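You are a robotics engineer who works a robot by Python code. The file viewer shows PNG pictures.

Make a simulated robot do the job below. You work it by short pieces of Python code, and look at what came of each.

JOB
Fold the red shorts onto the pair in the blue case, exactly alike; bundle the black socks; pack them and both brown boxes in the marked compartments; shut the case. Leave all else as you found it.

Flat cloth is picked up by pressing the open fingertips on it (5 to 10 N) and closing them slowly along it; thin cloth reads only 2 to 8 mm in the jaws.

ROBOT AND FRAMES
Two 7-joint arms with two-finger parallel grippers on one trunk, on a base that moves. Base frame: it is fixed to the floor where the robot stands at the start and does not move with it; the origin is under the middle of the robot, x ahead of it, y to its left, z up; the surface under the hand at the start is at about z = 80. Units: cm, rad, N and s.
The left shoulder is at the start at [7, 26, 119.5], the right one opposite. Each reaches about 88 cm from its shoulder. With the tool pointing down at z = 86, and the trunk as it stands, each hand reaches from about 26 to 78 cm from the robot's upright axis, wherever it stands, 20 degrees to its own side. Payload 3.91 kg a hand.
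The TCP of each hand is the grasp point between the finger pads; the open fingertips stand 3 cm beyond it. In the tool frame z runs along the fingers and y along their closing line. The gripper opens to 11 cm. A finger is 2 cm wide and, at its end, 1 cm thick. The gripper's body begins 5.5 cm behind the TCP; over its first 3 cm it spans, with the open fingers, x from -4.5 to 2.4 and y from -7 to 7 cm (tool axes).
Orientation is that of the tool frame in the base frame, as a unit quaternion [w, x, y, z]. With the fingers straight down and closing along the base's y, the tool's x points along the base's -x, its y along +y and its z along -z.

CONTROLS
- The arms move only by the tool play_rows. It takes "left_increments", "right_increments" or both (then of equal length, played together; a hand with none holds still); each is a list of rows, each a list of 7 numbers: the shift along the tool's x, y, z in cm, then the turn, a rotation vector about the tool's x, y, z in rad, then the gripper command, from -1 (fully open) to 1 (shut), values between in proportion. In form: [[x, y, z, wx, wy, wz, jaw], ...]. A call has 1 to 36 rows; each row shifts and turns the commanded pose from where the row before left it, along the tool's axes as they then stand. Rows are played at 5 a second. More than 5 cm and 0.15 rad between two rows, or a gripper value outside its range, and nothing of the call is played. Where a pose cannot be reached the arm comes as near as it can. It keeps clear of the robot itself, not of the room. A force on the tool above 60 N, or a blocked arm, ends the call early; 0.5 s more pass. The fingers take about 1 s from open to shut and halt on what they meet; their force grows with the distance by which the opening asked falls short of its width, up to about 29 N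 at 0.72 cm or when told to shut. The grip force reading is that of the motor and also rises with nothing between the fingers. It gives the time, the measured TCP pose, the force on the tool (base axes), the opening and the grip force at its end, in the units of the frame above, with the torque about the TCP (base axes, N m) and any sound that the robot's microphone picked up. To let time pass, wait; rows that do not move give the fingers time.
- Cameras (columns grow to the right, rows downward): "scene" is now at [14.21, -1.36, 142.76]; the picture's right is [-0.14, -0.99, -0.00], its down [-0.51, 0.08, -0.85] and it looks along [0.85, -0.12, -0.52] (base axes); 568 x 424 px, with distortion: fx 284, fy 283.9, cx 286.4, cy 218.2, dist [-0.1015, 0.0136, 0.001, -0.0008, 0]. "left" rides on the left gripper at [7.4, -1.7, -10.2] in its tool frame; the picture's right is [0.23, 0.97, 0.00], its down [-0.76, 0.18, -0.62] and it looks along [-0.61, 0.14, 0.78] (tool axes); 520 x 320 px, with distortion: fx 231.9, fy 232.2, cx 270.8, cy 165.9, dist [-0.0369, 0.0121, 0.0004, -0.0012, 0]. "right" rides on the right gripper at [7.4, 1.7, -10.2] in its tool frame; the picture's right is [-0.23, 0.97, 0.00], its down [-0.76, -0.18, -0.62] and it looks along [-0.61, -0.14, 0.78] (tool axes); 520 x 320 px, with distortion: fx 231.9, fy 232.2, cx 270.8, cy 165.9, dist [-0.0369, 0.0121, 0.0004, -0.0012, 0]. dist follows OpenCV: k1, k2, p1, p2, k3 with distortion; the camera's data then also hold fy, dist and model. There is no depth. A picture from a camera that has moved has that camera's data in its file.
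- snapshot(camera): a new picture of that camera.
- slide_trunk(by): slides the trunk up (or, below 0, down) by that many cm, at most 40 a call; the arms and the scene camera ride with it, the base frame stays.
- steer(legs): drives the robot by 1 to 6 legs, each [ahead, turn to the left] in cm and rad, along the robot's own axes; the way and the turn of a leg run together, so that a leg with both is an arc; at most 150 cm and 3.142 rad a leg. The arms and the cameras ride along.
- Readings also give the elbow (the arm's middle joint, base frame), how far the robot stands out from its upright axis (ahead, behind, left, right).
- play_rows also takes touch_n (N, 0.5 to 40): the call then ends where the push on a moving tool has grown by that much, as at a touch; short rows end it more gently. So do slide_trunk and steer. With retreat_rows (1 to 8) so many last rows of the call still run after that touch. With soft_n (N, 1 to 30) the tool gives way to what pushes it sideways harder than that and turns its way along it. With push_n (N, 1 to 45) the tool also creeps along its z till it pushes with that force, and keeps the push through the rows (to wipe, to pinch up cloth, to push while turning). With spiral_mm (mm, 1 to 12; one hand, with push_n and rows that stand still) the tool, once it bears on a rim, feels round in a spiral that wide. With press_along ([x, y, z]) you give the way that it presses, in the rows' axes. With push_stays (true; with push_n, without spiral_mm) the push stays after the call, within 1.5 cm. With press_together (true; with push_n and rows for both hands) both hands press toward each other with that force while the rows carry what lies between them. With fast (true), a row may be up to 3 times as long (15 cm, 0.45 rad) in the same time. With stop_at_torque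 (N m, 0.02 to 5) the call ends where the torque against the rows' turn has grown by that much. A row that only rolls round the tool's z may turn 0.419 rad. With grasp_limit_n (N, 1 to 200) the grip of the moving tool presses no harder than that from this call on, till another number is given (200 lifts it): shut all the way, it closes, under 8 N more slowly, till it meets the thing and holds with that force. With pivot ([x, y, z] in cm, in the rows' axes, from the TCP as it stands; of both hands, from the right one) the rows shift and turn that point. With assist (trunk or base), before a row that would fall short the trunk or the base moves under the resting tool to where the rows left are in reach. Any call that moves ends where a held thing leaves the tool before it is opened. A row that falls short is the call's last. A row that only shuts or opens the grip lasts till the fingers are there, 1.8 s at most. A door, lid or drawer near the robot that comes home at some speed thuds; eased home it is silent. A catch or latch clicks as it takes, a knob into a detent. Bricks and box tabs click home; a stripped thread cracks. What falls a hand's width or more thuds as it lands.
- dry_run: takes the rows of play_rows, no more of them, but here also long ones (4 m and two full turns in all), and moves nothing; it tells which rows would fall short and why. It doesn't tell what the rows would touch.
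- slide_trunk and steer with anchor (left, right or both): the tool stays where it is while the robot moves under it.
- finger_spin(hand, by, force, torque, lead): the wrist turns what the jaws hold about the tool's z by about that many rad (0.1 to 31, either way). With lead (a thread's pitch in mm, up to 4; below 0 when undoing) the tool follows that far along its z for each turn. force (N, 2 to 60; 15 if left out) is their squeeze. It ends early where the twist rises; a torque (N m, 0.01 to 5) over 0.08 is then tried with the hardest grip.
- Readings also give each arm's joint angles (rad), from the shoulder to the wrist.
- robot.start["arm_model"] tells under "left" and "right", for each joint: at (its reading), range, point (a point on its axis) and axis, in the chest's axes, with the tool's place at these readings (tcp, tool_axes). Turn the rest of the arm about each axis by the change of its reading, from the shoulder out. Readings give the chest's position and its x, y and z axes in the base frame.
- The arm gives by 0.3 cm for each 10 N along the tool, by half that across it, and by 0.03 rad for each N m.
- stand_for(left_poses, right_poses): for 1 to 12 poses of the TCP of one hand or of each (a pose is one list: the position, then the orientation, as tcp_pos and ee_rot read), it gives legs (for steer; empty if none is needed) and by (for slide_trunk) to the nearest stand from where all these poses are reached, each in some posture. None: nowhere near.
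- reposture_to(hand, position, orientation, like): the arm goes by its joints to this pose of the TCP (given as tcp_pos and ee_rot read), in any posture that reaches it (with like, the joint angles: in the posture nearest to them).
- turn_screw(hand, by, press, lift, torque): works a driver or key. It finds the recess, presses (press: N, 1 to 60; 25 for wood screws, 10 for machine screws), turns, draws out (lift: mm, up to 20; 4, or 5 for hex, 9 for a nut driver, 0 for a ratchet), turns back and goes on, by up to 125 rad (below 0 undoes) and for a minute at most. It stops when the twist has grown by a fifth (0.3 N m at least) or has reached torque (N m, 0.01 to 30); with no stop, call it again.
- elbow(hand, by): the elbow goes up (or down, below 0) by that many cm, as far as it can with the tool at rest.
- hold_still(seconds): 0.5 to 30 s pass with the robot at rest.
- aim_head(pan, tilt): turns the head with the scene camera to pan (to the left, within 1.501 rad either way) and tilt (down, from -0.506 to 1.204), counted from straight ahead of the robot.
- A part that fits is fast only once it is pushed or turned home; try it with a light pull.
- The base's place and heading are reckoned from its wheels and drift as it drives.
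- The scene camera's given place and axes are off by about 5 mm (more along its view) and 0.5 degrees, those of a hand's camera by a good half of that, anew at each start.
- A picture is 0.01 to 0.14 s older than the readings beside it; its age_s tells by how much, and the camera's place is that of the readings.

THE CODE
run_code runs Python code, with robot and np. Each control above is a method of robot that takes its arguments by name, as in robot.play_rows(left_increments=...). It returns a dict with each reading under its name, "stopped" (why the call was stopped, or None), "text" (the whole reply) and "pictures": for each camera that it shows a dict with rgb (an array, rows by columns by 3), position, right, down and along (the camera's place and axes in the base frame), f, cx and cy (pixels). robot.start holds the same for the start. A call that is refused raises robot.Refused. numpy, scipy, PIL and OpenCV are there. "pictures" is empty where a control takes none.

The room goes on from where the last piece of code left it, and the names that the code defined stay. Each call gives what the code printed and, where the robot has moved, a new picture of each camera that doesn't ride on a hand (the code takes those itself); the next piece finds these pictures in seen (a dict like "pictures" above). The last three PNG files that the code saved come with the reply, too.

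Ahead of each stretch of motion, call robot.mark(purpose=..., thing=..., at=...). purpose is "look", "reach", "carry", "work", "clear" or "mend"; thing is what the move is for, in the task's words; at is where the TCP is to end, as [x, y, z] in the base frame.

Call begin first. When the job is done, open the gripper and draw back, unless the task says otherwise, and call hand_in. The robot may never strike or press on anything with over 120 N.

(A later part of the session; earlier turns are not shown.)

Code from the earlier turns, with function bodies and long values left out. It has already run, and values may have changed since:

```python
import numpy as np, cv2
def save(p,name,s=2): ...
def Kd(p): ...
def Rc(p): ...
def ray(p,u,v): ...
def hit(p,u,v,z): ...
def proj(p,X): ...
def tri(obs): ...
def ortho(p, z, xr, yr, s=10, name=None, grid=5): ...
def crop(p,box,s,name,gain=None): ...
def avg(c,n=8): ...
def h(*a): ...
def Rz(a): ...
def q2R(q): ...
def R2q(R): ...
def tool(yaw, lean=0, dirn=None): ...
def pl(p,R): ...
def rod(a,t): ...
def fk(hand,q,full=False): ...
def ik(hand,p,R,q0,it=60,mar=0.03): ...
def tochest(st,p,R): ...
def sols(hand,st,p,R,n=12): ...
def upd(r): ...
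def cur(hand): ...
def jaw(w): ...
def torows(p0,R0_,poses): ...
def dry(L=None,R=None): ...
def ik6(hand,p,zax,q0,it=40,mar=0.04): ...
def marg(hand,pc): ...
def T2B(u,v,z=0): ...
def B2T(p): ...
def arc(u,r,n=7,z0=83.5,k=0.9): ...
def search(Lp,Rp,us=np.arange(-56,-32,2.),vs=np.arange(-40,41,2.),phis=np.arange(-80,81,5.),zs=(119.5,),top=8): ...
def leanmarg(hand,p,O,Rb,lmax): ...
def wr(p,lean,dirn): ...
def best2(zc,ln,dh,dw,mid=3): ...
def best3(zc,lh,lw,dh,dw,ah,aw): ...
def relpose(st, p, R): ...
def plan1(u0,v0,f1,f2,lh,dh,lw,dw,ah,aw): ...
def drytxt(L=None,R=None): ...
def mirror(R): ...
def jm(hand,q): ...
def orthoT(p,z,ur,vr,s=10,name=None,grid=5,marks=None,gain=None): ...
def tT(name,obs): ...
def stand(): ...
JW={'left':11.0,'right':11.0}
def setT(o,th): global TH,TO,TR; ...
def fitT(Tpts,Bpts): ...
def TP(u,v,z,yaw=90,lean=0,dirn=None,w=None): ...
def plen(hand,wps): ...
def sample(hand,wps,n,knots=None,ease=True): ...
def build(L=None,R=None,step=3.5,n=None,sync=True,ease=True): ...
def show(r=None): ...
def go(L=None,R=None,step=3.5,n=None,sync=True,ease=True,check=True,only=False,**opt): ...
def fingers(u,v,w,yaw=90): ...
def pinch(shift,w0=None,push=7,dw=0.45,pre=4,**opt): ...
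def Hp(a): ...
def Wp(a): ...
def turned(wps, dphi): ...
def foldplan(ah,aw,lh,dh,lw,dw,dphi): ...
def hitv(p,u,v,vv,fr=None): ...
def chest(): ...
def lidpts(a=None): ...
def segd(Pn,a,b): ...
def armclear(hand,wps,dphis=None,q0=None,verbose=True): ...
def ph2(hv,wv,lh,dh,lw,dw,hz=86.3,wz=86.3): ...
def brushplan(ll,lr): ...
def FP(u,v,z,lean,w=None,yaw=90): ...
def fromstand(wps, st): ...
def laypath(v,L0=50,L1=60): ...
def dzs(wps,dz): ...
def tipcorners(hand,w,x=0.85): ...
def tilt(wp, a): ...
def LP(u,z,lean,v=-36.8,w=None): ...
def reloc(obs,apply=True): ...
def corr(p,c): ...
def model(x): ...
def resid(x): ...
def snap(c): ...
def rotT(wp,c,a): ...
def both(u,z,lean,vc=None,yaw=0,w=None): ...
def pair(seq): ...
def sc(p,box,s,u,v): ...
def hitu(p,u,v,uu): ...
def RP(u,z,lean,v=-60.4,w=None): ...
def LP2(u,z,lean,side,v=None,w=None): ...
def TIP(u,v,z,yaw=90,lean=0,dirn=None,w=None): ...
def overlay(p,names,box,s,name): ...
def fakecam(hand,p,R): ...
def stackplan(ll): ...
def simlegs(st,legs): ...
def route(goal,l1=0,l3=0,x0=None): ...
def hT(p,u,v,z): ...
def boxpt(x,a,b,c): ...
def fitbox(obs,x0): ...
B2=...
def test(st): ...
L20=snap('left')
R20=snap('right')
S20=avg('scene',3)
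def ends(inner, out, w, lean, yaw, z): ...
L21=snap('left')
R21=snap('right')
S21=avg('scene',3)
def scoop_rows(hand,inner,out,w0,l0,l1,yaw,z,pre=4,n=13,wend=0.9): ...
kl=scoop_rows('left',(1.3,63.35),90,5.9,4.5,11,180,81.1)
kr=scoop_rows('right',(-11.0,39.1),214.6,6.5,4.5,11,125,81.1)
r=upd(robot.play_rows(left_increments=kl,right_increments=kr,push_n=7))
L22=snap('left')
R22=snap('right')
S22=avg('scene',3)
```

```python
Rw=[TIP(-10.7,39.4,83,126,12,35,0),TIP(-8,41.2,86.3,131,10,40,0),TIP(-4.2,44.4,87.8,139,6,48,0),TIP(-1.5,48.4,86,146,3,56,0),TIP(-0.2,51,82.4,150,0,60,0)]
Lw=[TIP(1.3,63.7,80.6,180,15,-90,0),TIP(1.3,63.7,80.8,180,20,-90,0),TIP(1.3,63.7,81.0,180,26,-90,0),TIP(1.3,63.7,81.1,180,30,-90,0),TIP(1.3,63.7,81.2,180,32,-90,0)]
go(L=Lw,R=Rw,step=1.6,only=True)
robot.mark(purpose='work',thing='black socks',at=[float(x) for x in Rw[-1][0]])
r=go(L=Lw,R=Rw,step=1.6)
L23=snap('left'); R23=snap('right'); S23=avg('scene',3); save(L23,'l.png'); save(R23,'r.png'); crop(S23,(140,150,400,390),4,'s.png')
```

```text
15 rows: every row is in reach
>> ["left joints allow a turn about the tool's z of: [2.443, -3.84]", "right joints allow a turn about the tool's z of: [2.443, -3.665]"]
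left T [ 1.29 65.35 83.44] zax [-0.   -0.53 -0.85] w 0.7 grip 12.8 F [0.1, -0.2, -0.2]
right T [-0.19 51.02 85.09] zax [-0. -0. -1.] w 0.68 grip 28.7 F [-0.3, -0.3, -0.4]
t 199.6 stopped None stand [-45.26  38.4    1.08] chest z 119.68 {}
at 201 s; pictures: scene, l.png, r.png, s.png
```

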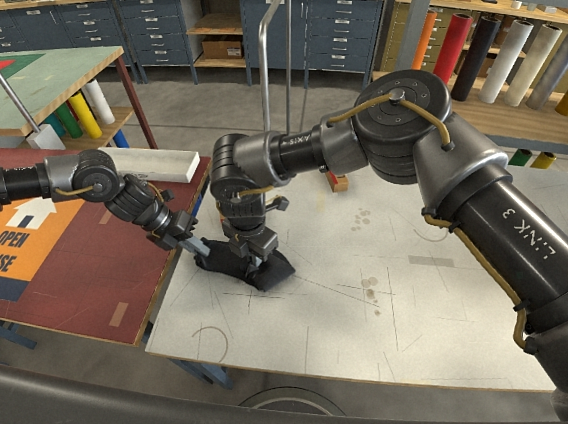

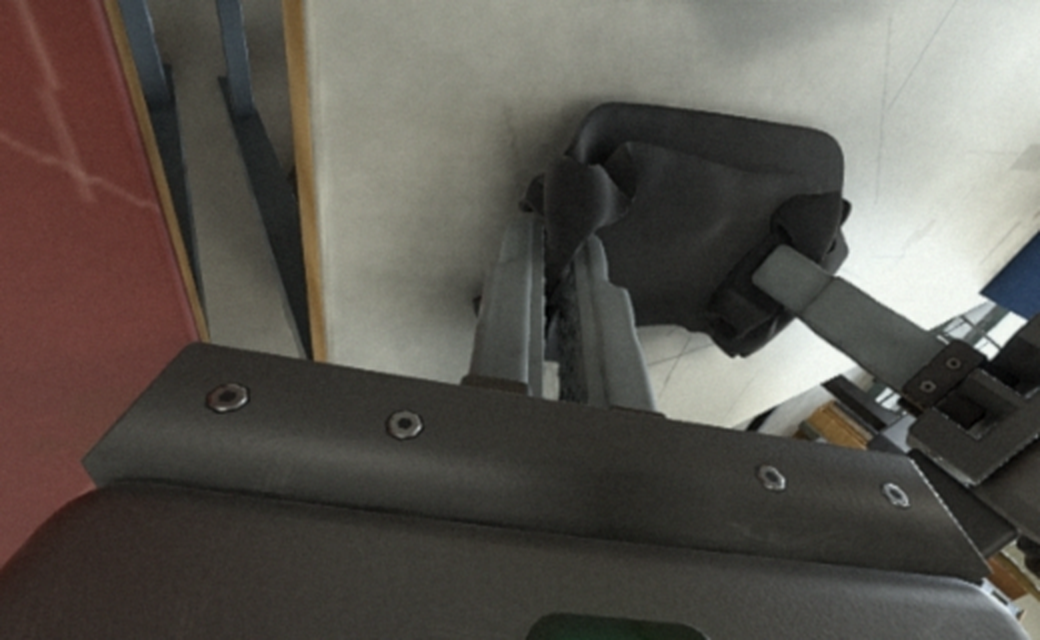

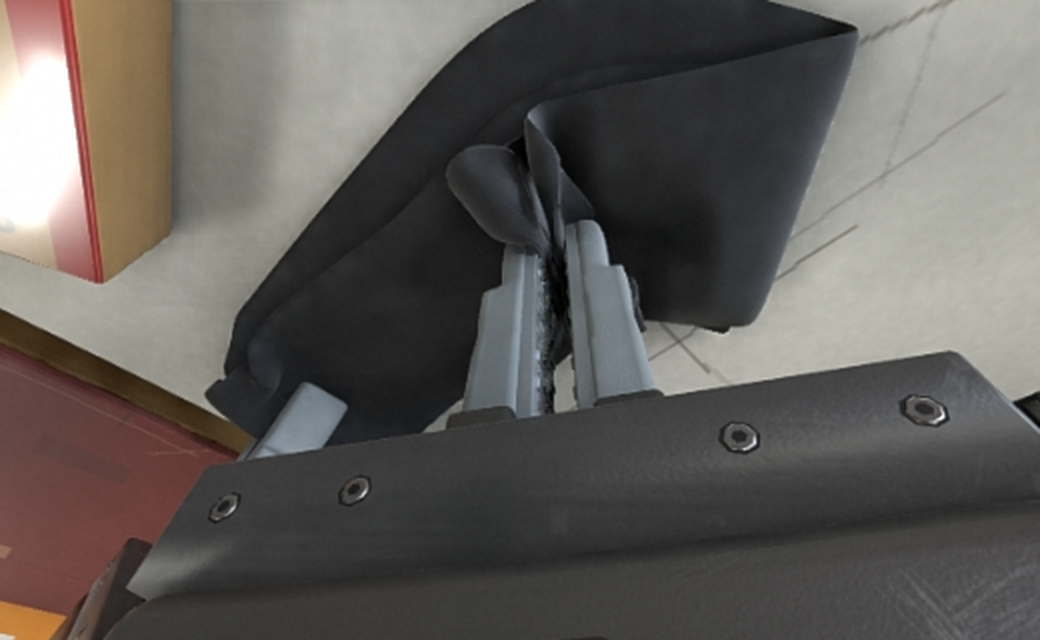

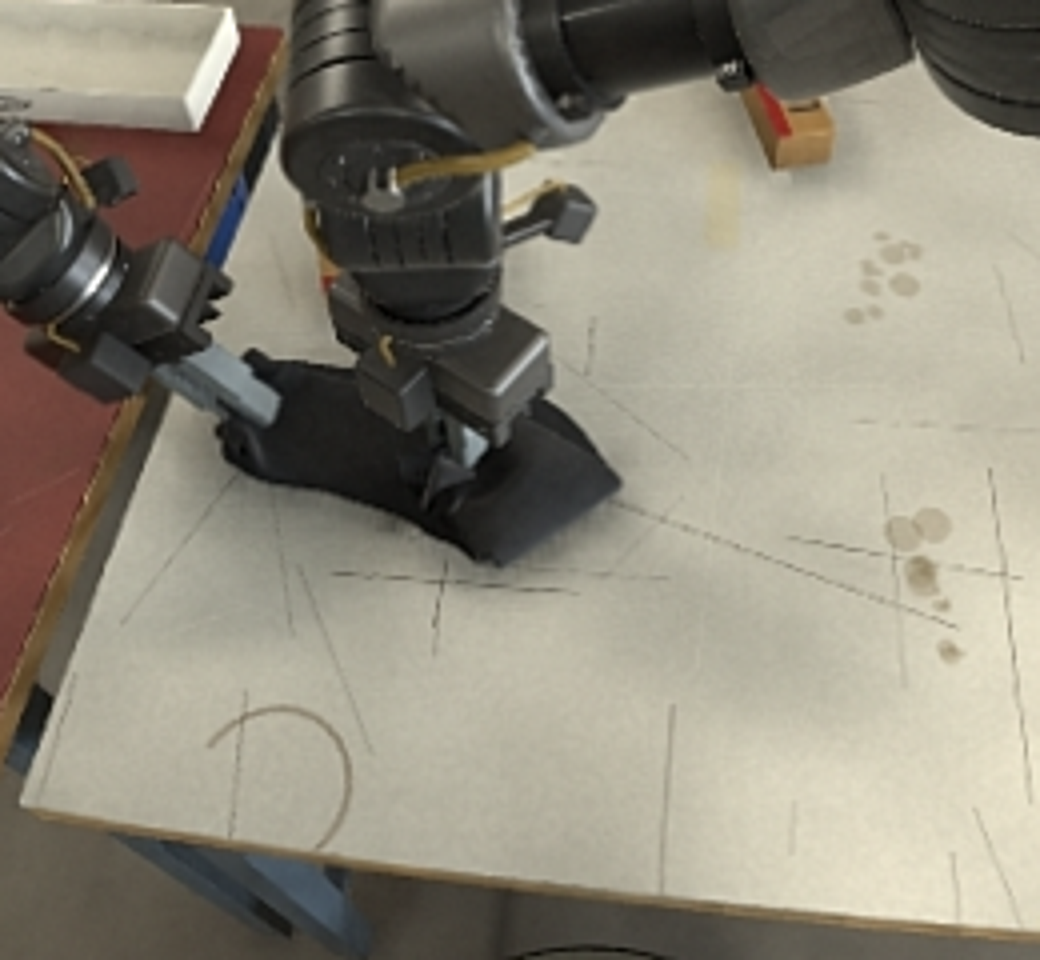

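```python
Rw=[TIP(-0.2,51,81.7,150,0,60,1.6),TIP(-0.2,51,81.7,150,0,60,3.2)]
robot.mark(purpose='clear',thing='black socks',at=[float(x) for x in TIP(2,22,96,90,0,0)[0]])
r=go(R=Rw,n=5,ease=False)
r=go(R=[TIP(-0.2,50.8,86,150,0,0,3.4),TIP(0,44,92,138,0,0,5),TIP(2,22,96,90,0,0,9)],step=3.2)
L24=snap('left'); R24=snap('right'); S24=avg('scene',4); save(L24,'l.png'); save(R24,'r.png'); crop(S24,(160,200,320,320),6,'s.png',gain=(0,170))
```

```text
>> ["right joints allow a turn about the tool's z of: [2.443, -3.665]"]
left T [ 1.28 65.37 83.42] zax [-0.   -0.53 -0.85] w 0.7 grip 12.9 F [0.0, -0.2, -0.2]
right T [-0.15 51.   84.7 ] zax [ 0.  0. -1.] w 3.17 grip 0.0 F [-0.1, 0.0, -0.4]
t 203.1 stopped None stand [-45.26  38.4    1.08] chest z 119.75 {}
>> ["right joints allow a turn about the tool's z of: [1.396, -4.538]"]
left T [ 1.31 65.26 83.52] zax [-0.   -0.53 -0.85] w 0.7 grip 13.2 F [0.2, 0.0, -0.4]
right T [ 2.12 21.98 99.01] zax [ 0.  0. -1.] w 8.97 grip 0.0 F [0.0, 0.1, -0.4]
t 206.3 stopped None stand [-45.26  38.4    1.08] chest z 119.71 {}
at 206 s; pictures: scene, l.png, r.png, s.png
```

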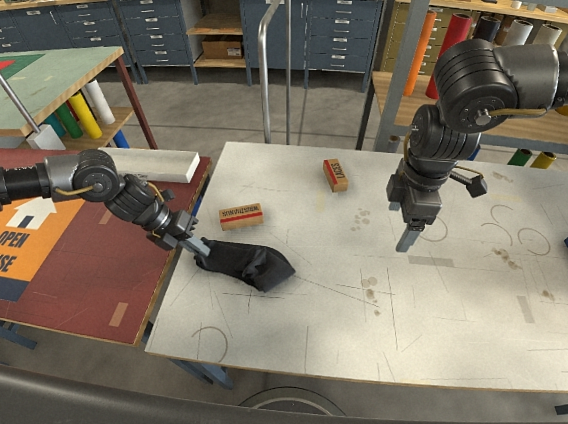

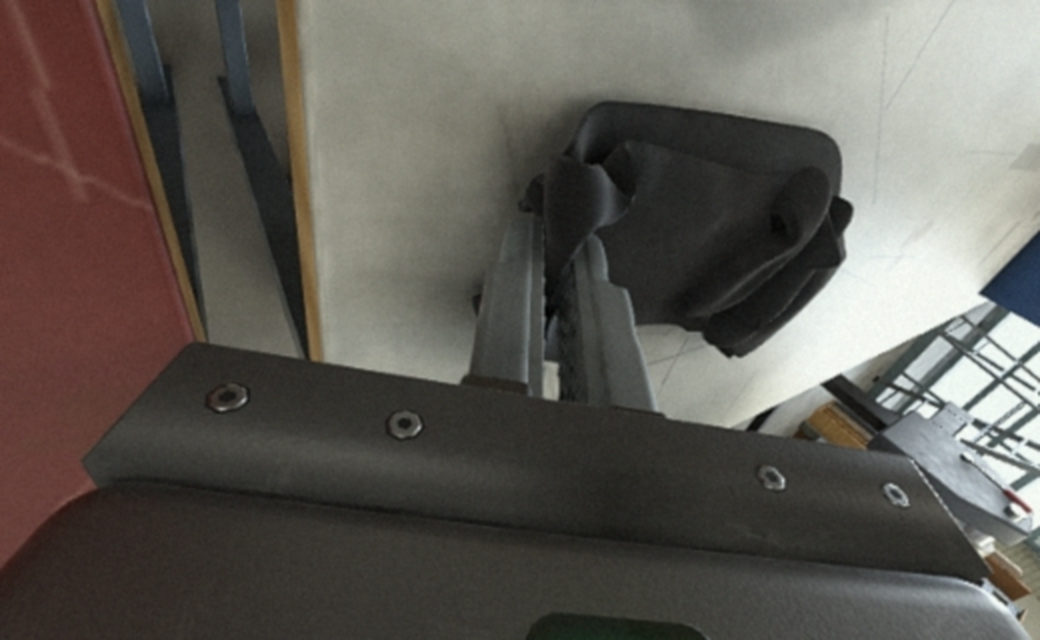

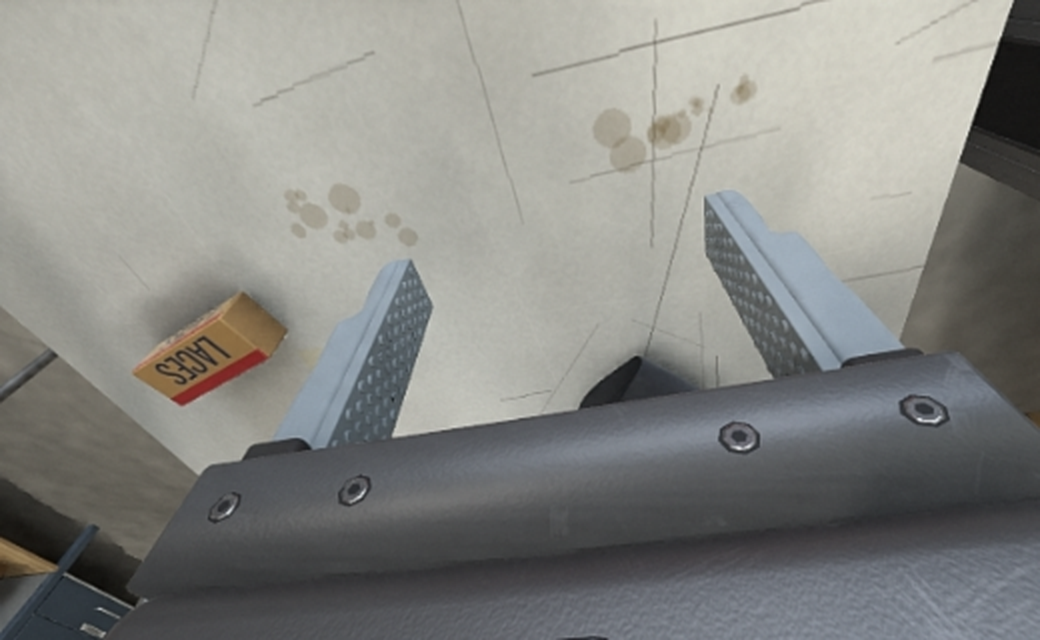

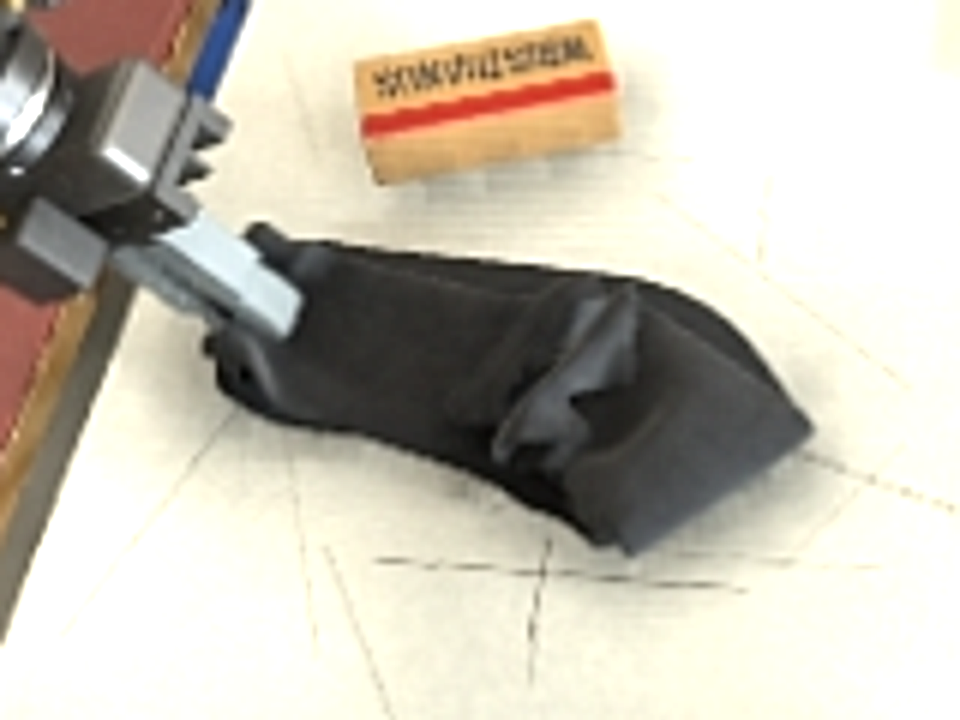

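```python
bx=(160,200,320,320)
print('fold ends',B2T(hit(*sc(S24,bx,6,815,430),81.5)),B2T(hit(*sc(S24,bx,6,630,556),81.5)))
tT('wad far',[sc(S24,bx,6,632,285)]+h((L24,851,207)))
tT('wad near',[sc(S24,bx,6,497,455)]+h((L24,735,355)))
orthoT(S24,81.5,(-14,18),(34,72),22,'o.png',gain=(0,170))
Lw=[TIP(1.3,63.0,84,180,26,-90,0),TIP(1.2,60,87.5,177,14,-92,0),TIP(0.8,55.5,89.3,170,0,0,0),TIP(-0.3,51,88.3,161,16,70,0),TIP(-1.4,48.2,85.8,154,28,64,0),TIP(-2.0,47,83.3,150,34,60,0)]
go(L=Lw,step=1.8,only=True)
```

```text
fold ends [-1.54 41.34 81.5 ] [-7.43 47.57 81.5 ]
wad far [ 3.49 49.07 82.88] [0.54, 1.69]
wad near [-4.44 52.58 83.34] [2.1, 4.71]
22 rows: every row is in reach
at 206 s; pictures: scene, o.png
```

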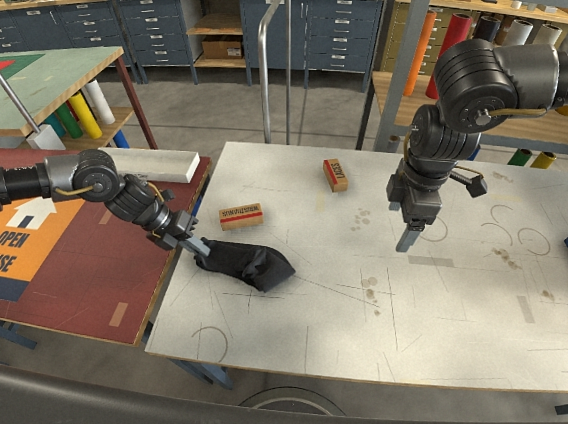

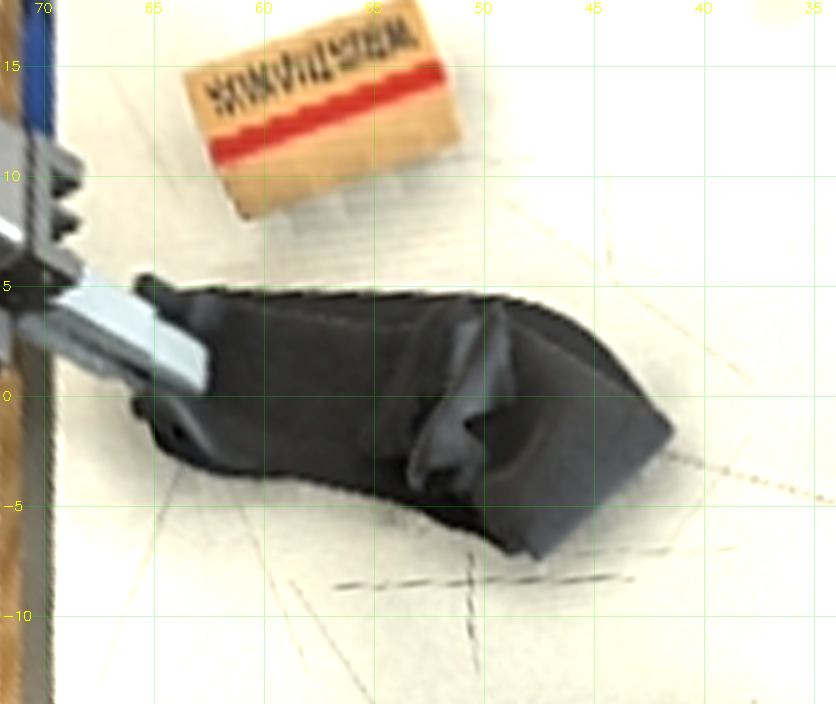

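```python
robot.mark(purpose='work',thing='black socks',at=[float(x) for x in Lw[-1][0]])
r=go(L=Lw,step=2.0)
L25=snap('left'); R25=snap('right'); S25=avg('scene',4); save(L25,'l.png'); save(R25,'r.png'); crop(S25,(200,200,360,320),6,'s.png',gain=(0,170))
```

```text
>> ["left joints allow a turn about the tool's z of: [2.967, -2.967]"]
left T [-2.88 45.57 85.84] zax [ 0.28  0.48 -0.83] w 0.7 grip 12.3 F [0.1, 0.3, -0.2]
right T [ 2.12 22.   99.03] zax [ 0.  0. -1.] w 8.97 grip 0.0 F [0.1, -0.2, -0.3]
t 210.8 stopped None stand [-45.26  38.4    1.08] chest z 119.69 {}
at 211 s; pictures: scene, l.png, r.png, s.png
```

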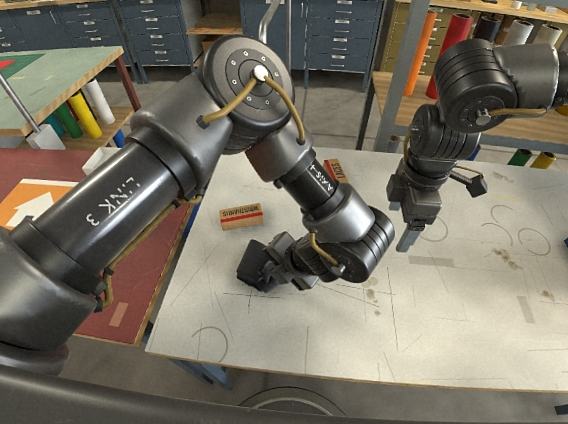

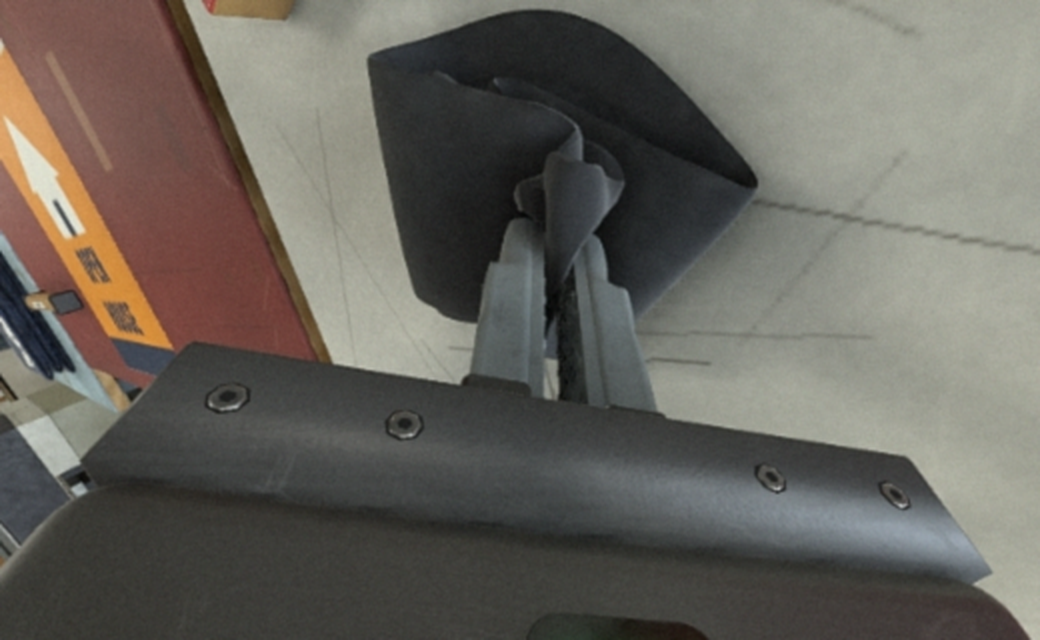

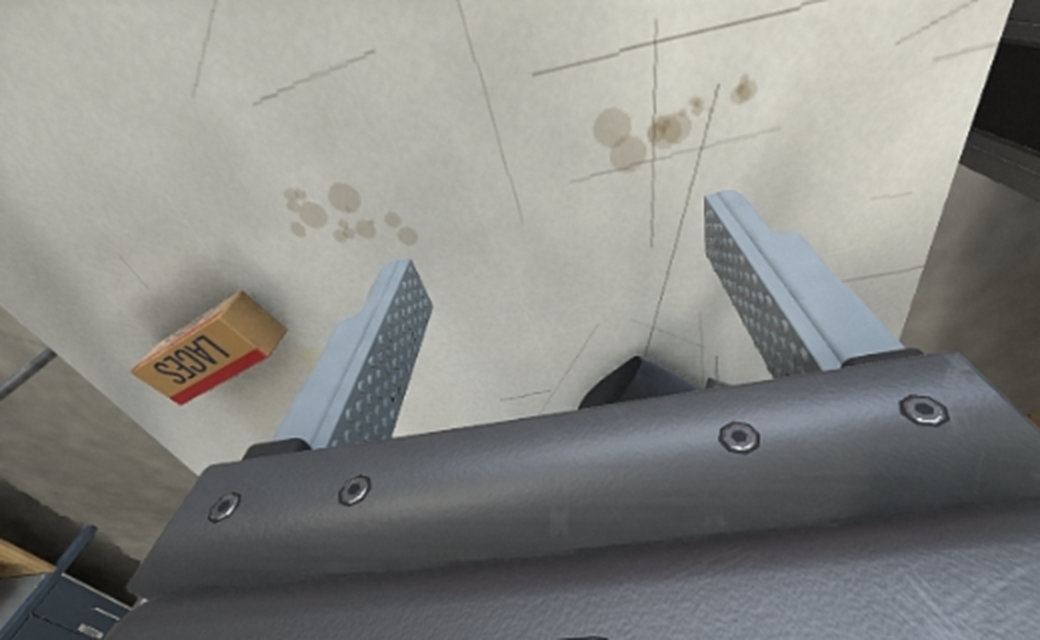

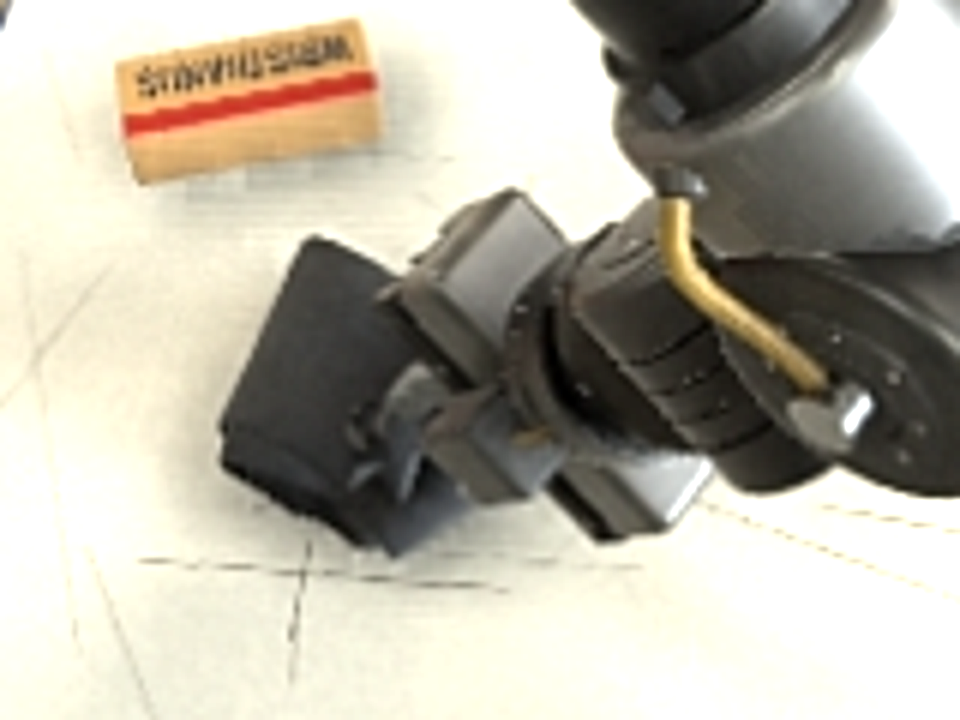

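```python
r=go(L=[TIP(-2.4,46.3,82.9,150,34,60,0)],n=3,ease=False)
robot.mark(purpose='clear',thing='black socks',at=[float(x) for x in TIP(9,61,96,110,0,0)[0]])
W1=[TIP(-2.7,45.8,82.9,150,32,60,2.0),TIP(-3.0,45.3,83.0,150,29,60,3.4),TIP(-3.9,43.8,83.3,150,26,60,3.6)]
go(L=W1,n=7,ease=False,only=True)
r=go(L=W1,n=7,ease=False)
W2=[TIP(-4.4,43.2,87,149,22,60,3.8),TIP(-1,48,93,138,10,60,5),TIP(11.5,58,94,110,0,0,7.5)]
go(L=W2,step=3.2,only=True)
r=go(L=W2,step=3.2)
L26=avg('left',3); R26=snap('right'); S26=avg('scene',4); save(L26,'l.png'); crop(S26,(200,200,360,320),6,'s.png',gain=(0,170)); orthoT(S26,81.5,(-14,18),(34,72),22,'o.png',gain=(0,170))
```

```text
>> ["left joints allow a turn about the tool's z of: [2.967, -2.967]"]
left T [-3.19 44.89 85.36] zax [ 0.28  0.49 -0.83] w 0.7 grip 12.5 F [0.2, 0.2, -0.1]
right T [ 2.14 22.03 99.  ] zax [ 0.  0. -1.] w 8.97 grip 0.1 F [0.4, 0.0, -0.3]
t 212.0 stopped None stand [-45.26  38.4    1.08] chest z 119.7 {}
7 rows: every row is in reach
>> ["left joints allow a turn about the tool's z of: [2.967, -2.967]"]
left T [-4.56 42.64 85.95] zax [ 0.22  0.38 -0.9 ] w 3.55 grip 0.1 F [-0.1, 0.1, -0.2]
right T [ 2.12 21.99 99.02] zax [ 0.  0. -1.] w 8.97 grip 0.0 F [0.3, -0.2, -0.4]
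t 213.6 stopped None stand [-45.26  38.4    1.08] chest z 119.7 {}
10 rows: every row is in reach
>> ["left joints allow a turn about the tool's z of: [1.571, -4.538]"]
left T [11.47 57.95 97.05] zax [ 0. -0. -1.] w 7.55 grip 0.1 F [0.2, -0.1, 0.0]
right T [ 2.11 21.99 99.04] zax [ 0.  0. -1.] w 8.97 grip 0.1 F [0.1, -0.3, -0.3]
t 216.4 stopped None stand [-45.26  38.4    1.08] chest z 119.63 {}
at 216 s; pictures: scene, l.png, s.png, o.png
```

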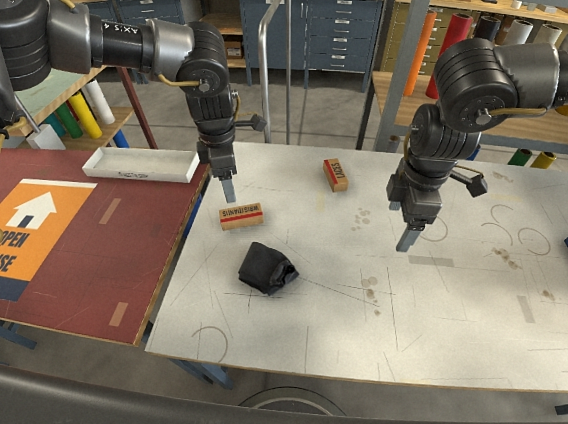

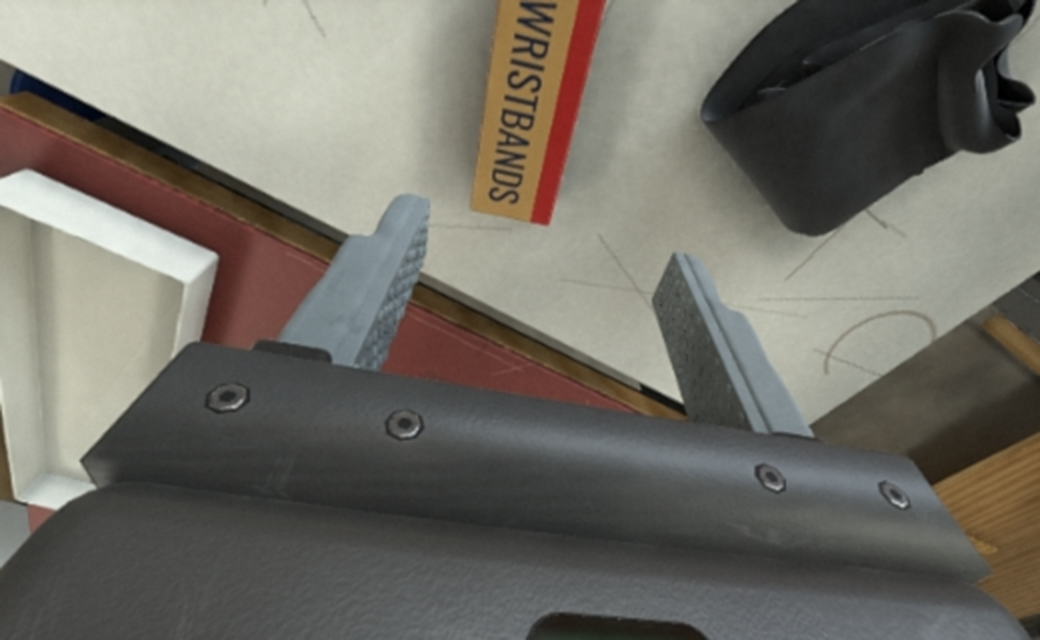

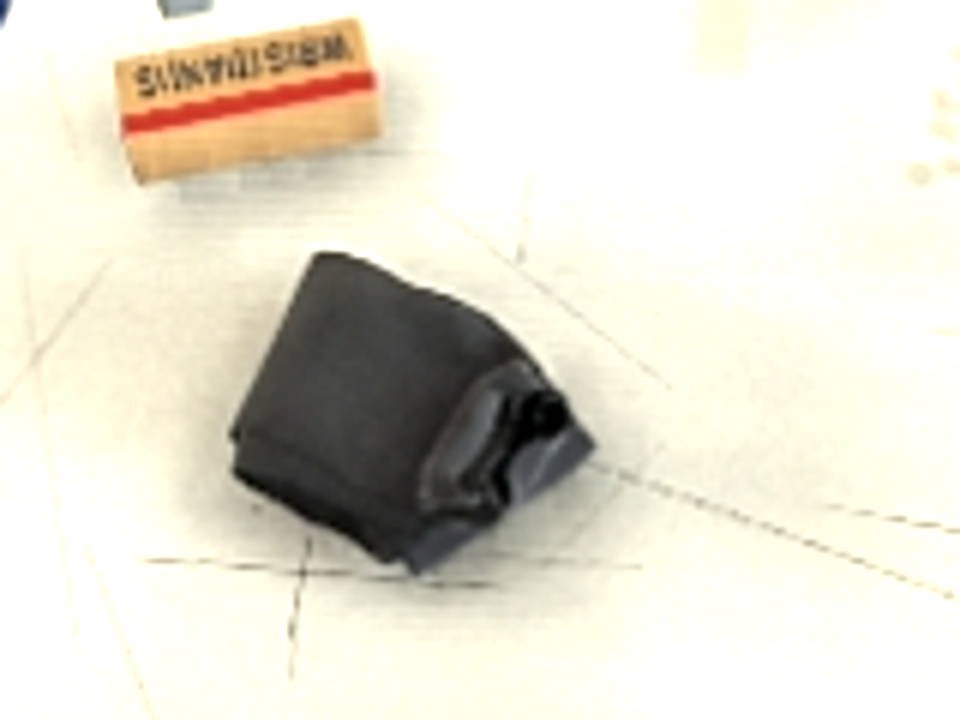

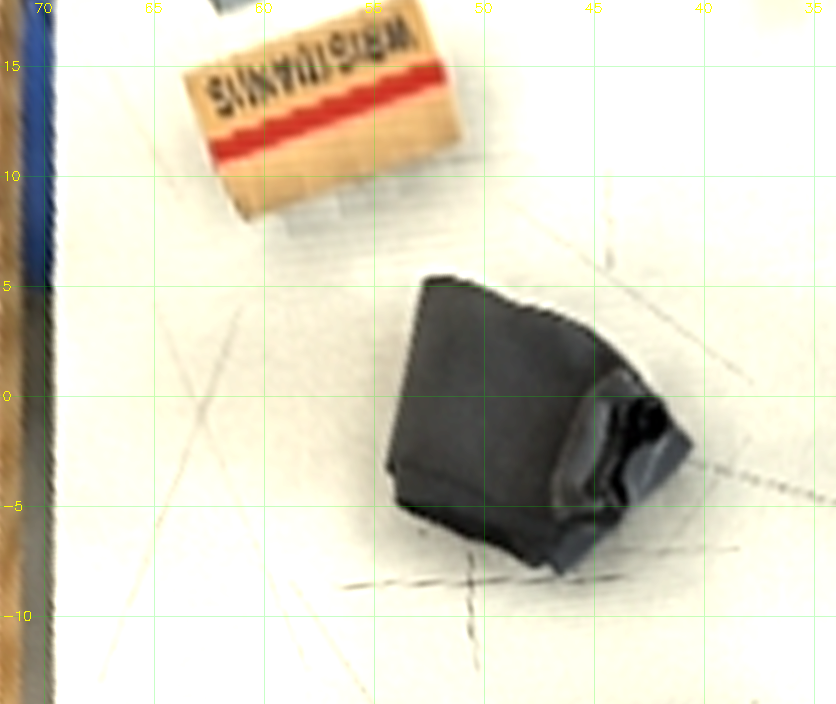

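```python
print(hT(L26,472,210,83.2),hT(L26,549,225,83.2),hT(L26,500,2,83.2),hT(L26,603,2,83.2))
print([np.round(boxpt(B2,*k),2) for k in((-1,1,1),(-1,-1,1))])
bx=(200,200,360,320)
print('near side base',[np.round(B2T(hit(*sc(S26,bx,6,u,v),80.5)),1) for u,v in((234,472),(310,522),(385,562),(415,575))])
print('F1 far corner',B2T(hit(*sc(S26,bx,6,597,443),81)))
print('far side L26',[np.round(hT(L26,u,v,80.5),1) for u,v in((702,110),(730,66),(765,28),(800,0))])
print('near side L26 top',[np.round(hT(L26,u,v,82.8),1) for u,v in((702,120),(795,232),(830,232),(920,172))])
st=(-45,-45,-33)
for nm,W in(('L',[TIP(8.4,-78.4,95,0),TIP(8.4,-78.4,82,0),TIP(8.4,-71.9,82,0)]),('R',[TIP(-7.5,-76,95,60),TIP(-7.5,-76,81,45),TIP(-7.5,-76,81,0),TIP(-7.5,-76,81,90)])):
    for w in fromstand(W,st):
        o=fromstand([TIP(-10,-40,105,40)] if nm=='R' else [TIP(-25,-90,105,40)],st)[0]
        t=drytxt([w[:2]],[o[:2]]) if nm=='L' else drytxt([o[:2]],[w[:2]])
        print(nm,t[:200])
```

```text
[13.26 62.83 83.2 ] [ 9.19 61.28 83.2 ] [16.67 53.7  83.2 ] [12.94 51.29 83.2 ]
[array([13.4 , 62.81, 83.18]), array([ 9.18, 61.3 , 83.18])]
near side base [array([-4.3, 54.2, 80.5]), array([-6. , 50.9, 80.5]), array([-7.3, 47.9, 80.5]), array([-7.7, 46.7, 80.5])]
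F1 far corner [-1.81 40.47 81.  ]
far side L26 [array([ 5.2, 52.2, 80.5]), array([ 5.5, 49.8, 80.5]), array([ 5.3, 47.7, 80.5]), array([ 4.8, 46. , 80.5])]
near side L26 top [array([ 5.8, 52.5, 82.8]), array([-3.2, 53.9, 82.8]), array([-5. , 52.8, 82.8]), array([-6. , 47.8, 82.8])]
L every row is in reach
L every row is in reach
L every row is in reach
R left hand would fall short: row 1 (row 1: joint 3, 4 at its end (1 is at the shoulder); short by 8.0 cm and 0.157 rad; the last pose is in reach with the trunk moved by -15.0 cm; with assist the robot
R left hand would fall short: row 1 (row 1: joint 3, 4 at its end (1 is at the shoulder); short by 8.0 cm and 0.157 rad; the last pose is in reach with the trunk moved by -15.0 cm; with assist the robot
R left hand would fall short: row 1 (row 1: joint 3, 4 at its end (1 is at the shoulder); short by 8.0 cm and 0.157 rad; the last pose is in reach with the trunk moved by -15.0 cm; with assist the robot
R left hand would fall short: row 1 (row 1: joint 3, 4 at its end (1 is at the shoulder); short by 8.0 cm and 0.157 rad; the last pose is in reach with the trunk moved by -15.0 cm; with assist the robot
at 216 s; pictures: scene
```

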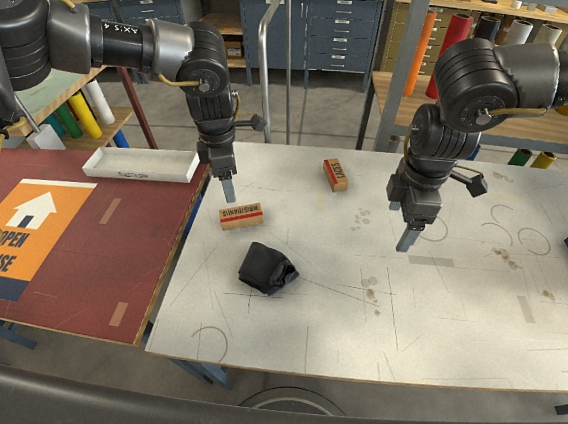

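```python
g=TIP(13.08,56.95,81.7,109.8,0,0,6.8)
robot.mark(purpose='reach',thing='brown box (WRISTBANDS)',at=[float(x) for x in g[0]])
r=go(L=[TIP(12.9,57.05,87,109.8,0,0,7.0),g],step=2.2)
r=upd(robot.play_rows(left_increments=[[0,0,0,0,0,0,1.0]],grasp_limit_n=16)); JW['left']=0.; show(r)
L27=snap('left'); save(L27,'l.png')
```

```text
>> ["left joints allow a turn about the tool's z of: [1.571, -4.887]"]
left T [13.19 56.94 84.71] zax [-0. -0. -1.] w 6.95 grip 0.1 F [0.1, -0.1, -0.2]
right T [ 2.15 22.03 99.01] zax [ 0.  0. -1.] w 8.97 grip 0.0 F [0.2, -0.2, -0.3]
t 218.1 stopped None stand [-45.26  38.4    1.08] chest z 119.79 {}
left T [13.17 56.91 84.68] zax [-0. -0. -1.] w 4.35 grip 16.7 F [-0.2, 0.1, 0.0]
right T [ 2.14 22.02 99.02] zax [ 0.  0. -1.] w 8.97 grip 0.1 F [0.2, -0.2, -0.3]
t 219.9 stopped None stand [-45.26  38.4    1.08] chest z 119.79 {}
at 220 s; pictures: scene, l.png
```

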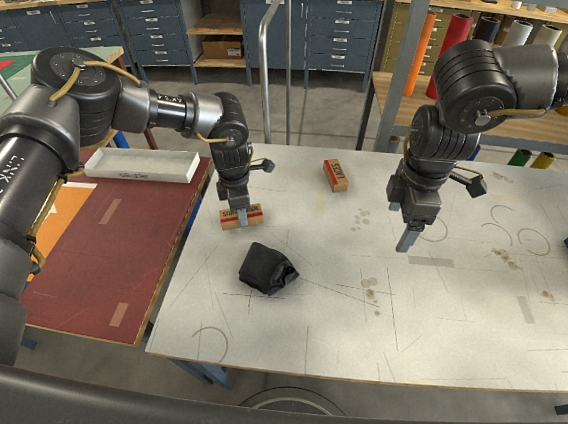

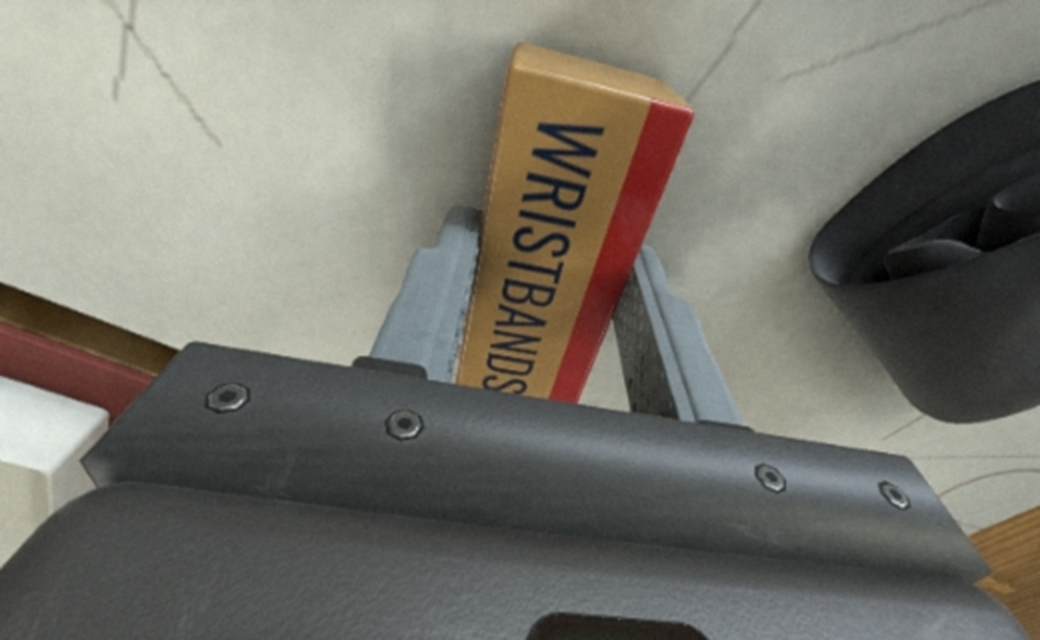

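```python
def REL(x,y,z,yaw,lean=0,dirn=0,w=None,st=None):
    s=stand() if st is None else st; p=np.r_[s[:2],0]+Rz(np.radians(s[2]))@np.array([x,y,0])
    return TIP(p[0],p[1],z,yaw+s[2],lean,dirn+s[2],w)
Lw=[TIP(13,57.3,87,109,0,0,0),TIP(8,64,96,85,0,0,0),REL(38,33,101,42,0,0,0)]
Rw=[TIP(1.8,23,96,88,0,0,9.5),TIP(0,36,94,76,0,0,11),TIP(-1.42,47.87,87,65.6,0,0,11)]
go(L=Lw,R=Rw,step=3.0,only=True)
print(drytxt([Lw[-1][:2]]*2,[Rw[-1][:2],TIP(-1.42,47.87,80.3,65.6)[:2]]))
robot.mark(purpose='reach',thing='black socks',at=[float(x) for x in TIP(-1.42,47.87,80.3,65.6)[0]])
r=go(L=Lw,R=Rw,step=3.0)
R28=avg('right',3); save(R28,'r.png'); L28=snap('left'); save(L28,'l.png')
```

```text
14 rows: every row is in reach
every row is in reach
>> ["left joints allow a turn about the tool's z of: [0.349, -5.585]", "right joints allow a turn about the tool's z of: [0.873, -2.618]"]
left T [ -7.89  72.24 103.92] zax [ 0.01  0.   -1.  ] w 4.35 grip 16.6 F [0.2, 0.0, -0.7]
right T [-1.4  47.91 89.94] zax [-0.01 -0.   -1.  ] w 10.78 grip 0.0 F [0.2, -0.3, -0.1]
t 223.8 stopped None stand [-45.26  38.4    1.08] chest z 119.65 {}
at 224 s; pictures: scene, r.png, l.png
```

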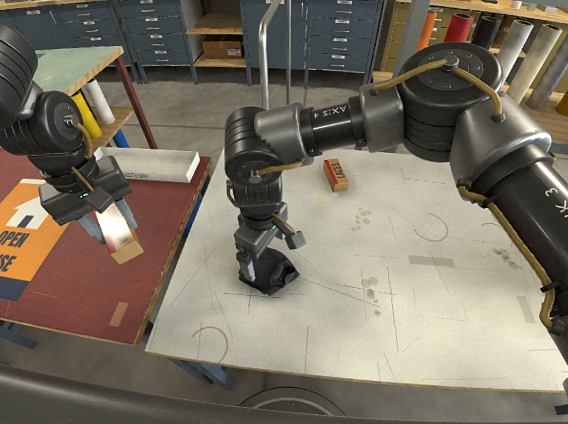

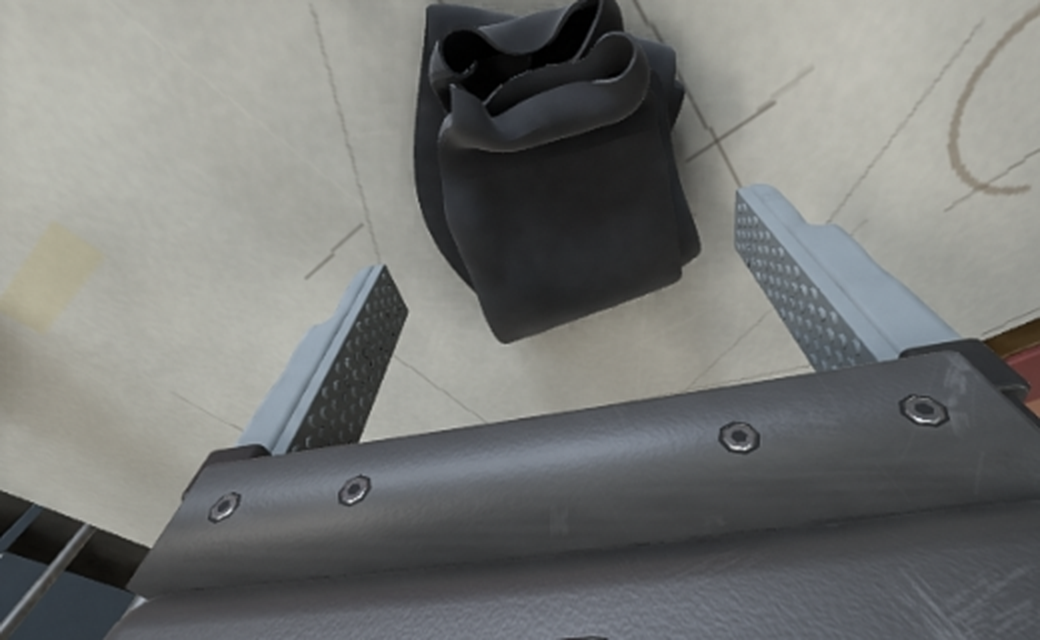

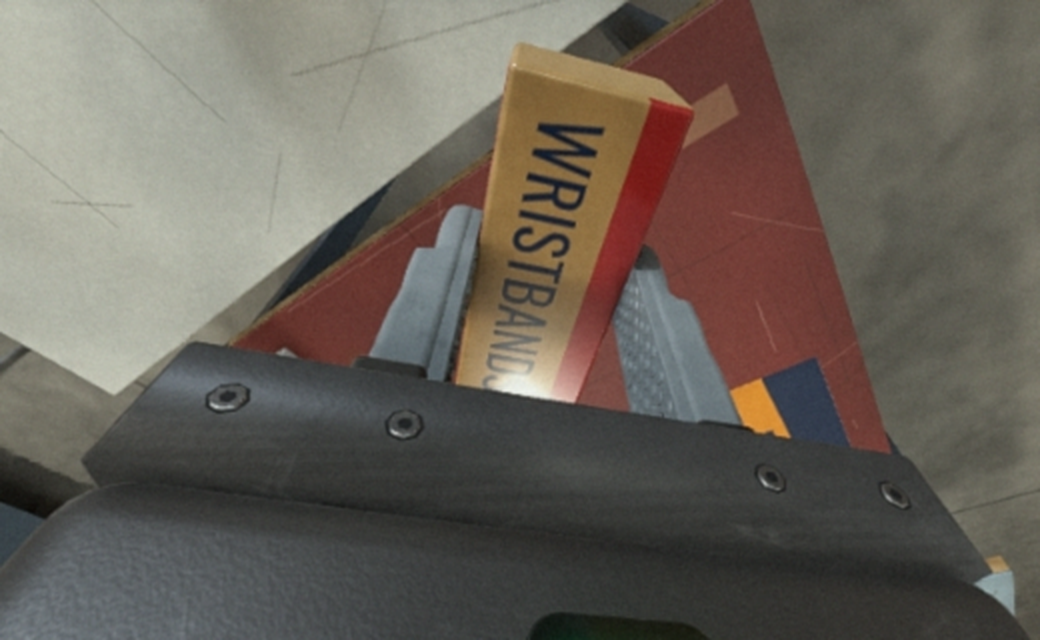

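```python
F=fingers(-1.42,47.87,10.8,65.6)
a=orthoT(R28,80.5,(-12,10),(36,60),22,'o1.png',marks=F,gain=(0,170))
a=orthoT(R28,83,(-12,10),(36,60),22,'o2.png',marks=F,gain=(0,170))
```

```text
at 224 s; pictures: o1.png, o2.png
```

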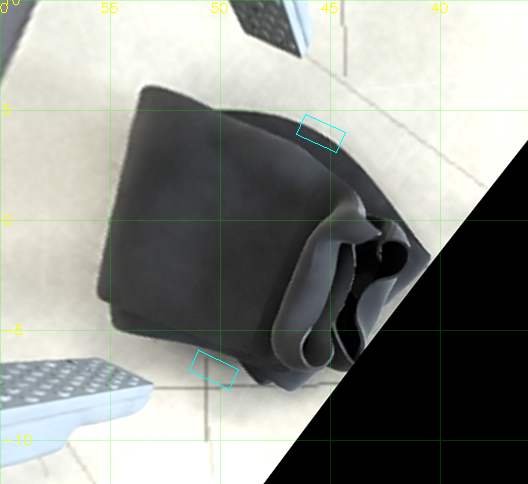

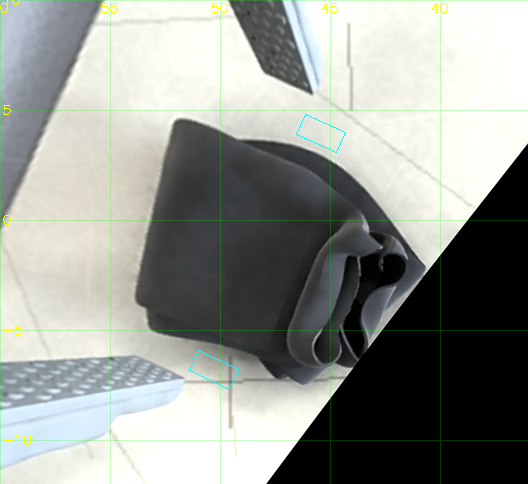

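```python
r=go(R=[TIP(-1.45,47.9,80.3,65.6,0,0,11)],n=5)
rows=[[0,0,0,0,0,0,float(jaw(w))] for w in np.linspace(10,1,10)]+[[0,0,0,0,0,0,1.0]]*2
r=upd(robot.play_rows(right_increments=rows,grasp_limit_n=9)); JW['right']=0.; show(r)
R29=avg('right',2); save(R29,'r.png'); S29=avg('scene',3); crop(S29,(200,200,360,320),6,'s.png',gain=(0,170))
```

```text
>> ["right joints allow a turn about the tool's z of: [0.873, -5.411]"]
left T [ -7.89  72.25 103.91] zax [ 0.01  0.   -1.  ] w 4.35 grip 16.7 F [0.2, 0.0, -0.7]
right T [-1.43 47.92 83.29] zax [ 0. -0. -1.] w 10.78 grip 0.0 F [-0.3, 0.0, -0.3]
t 225.2 stopped None stand [-45.25  38.39   1.08] chest z 119.71 {}
left T [ -7.91  72.25 103.93] zax [ 0.01  0.   -1.  ] w 4.35 grip 16.7 F [0.1, 0.0, -0.6]
right T [-1.46 47.93 83.38] zax [ 0. -0. -1.] w 2.2 grip 7.3 F [0.1, -0.4, 2.5]
t 233.0 stopped None stand [-45.26  38.4    1.08] chest z 119.71 {}
at 233 s; pictures: scene, r.png, s.png
```

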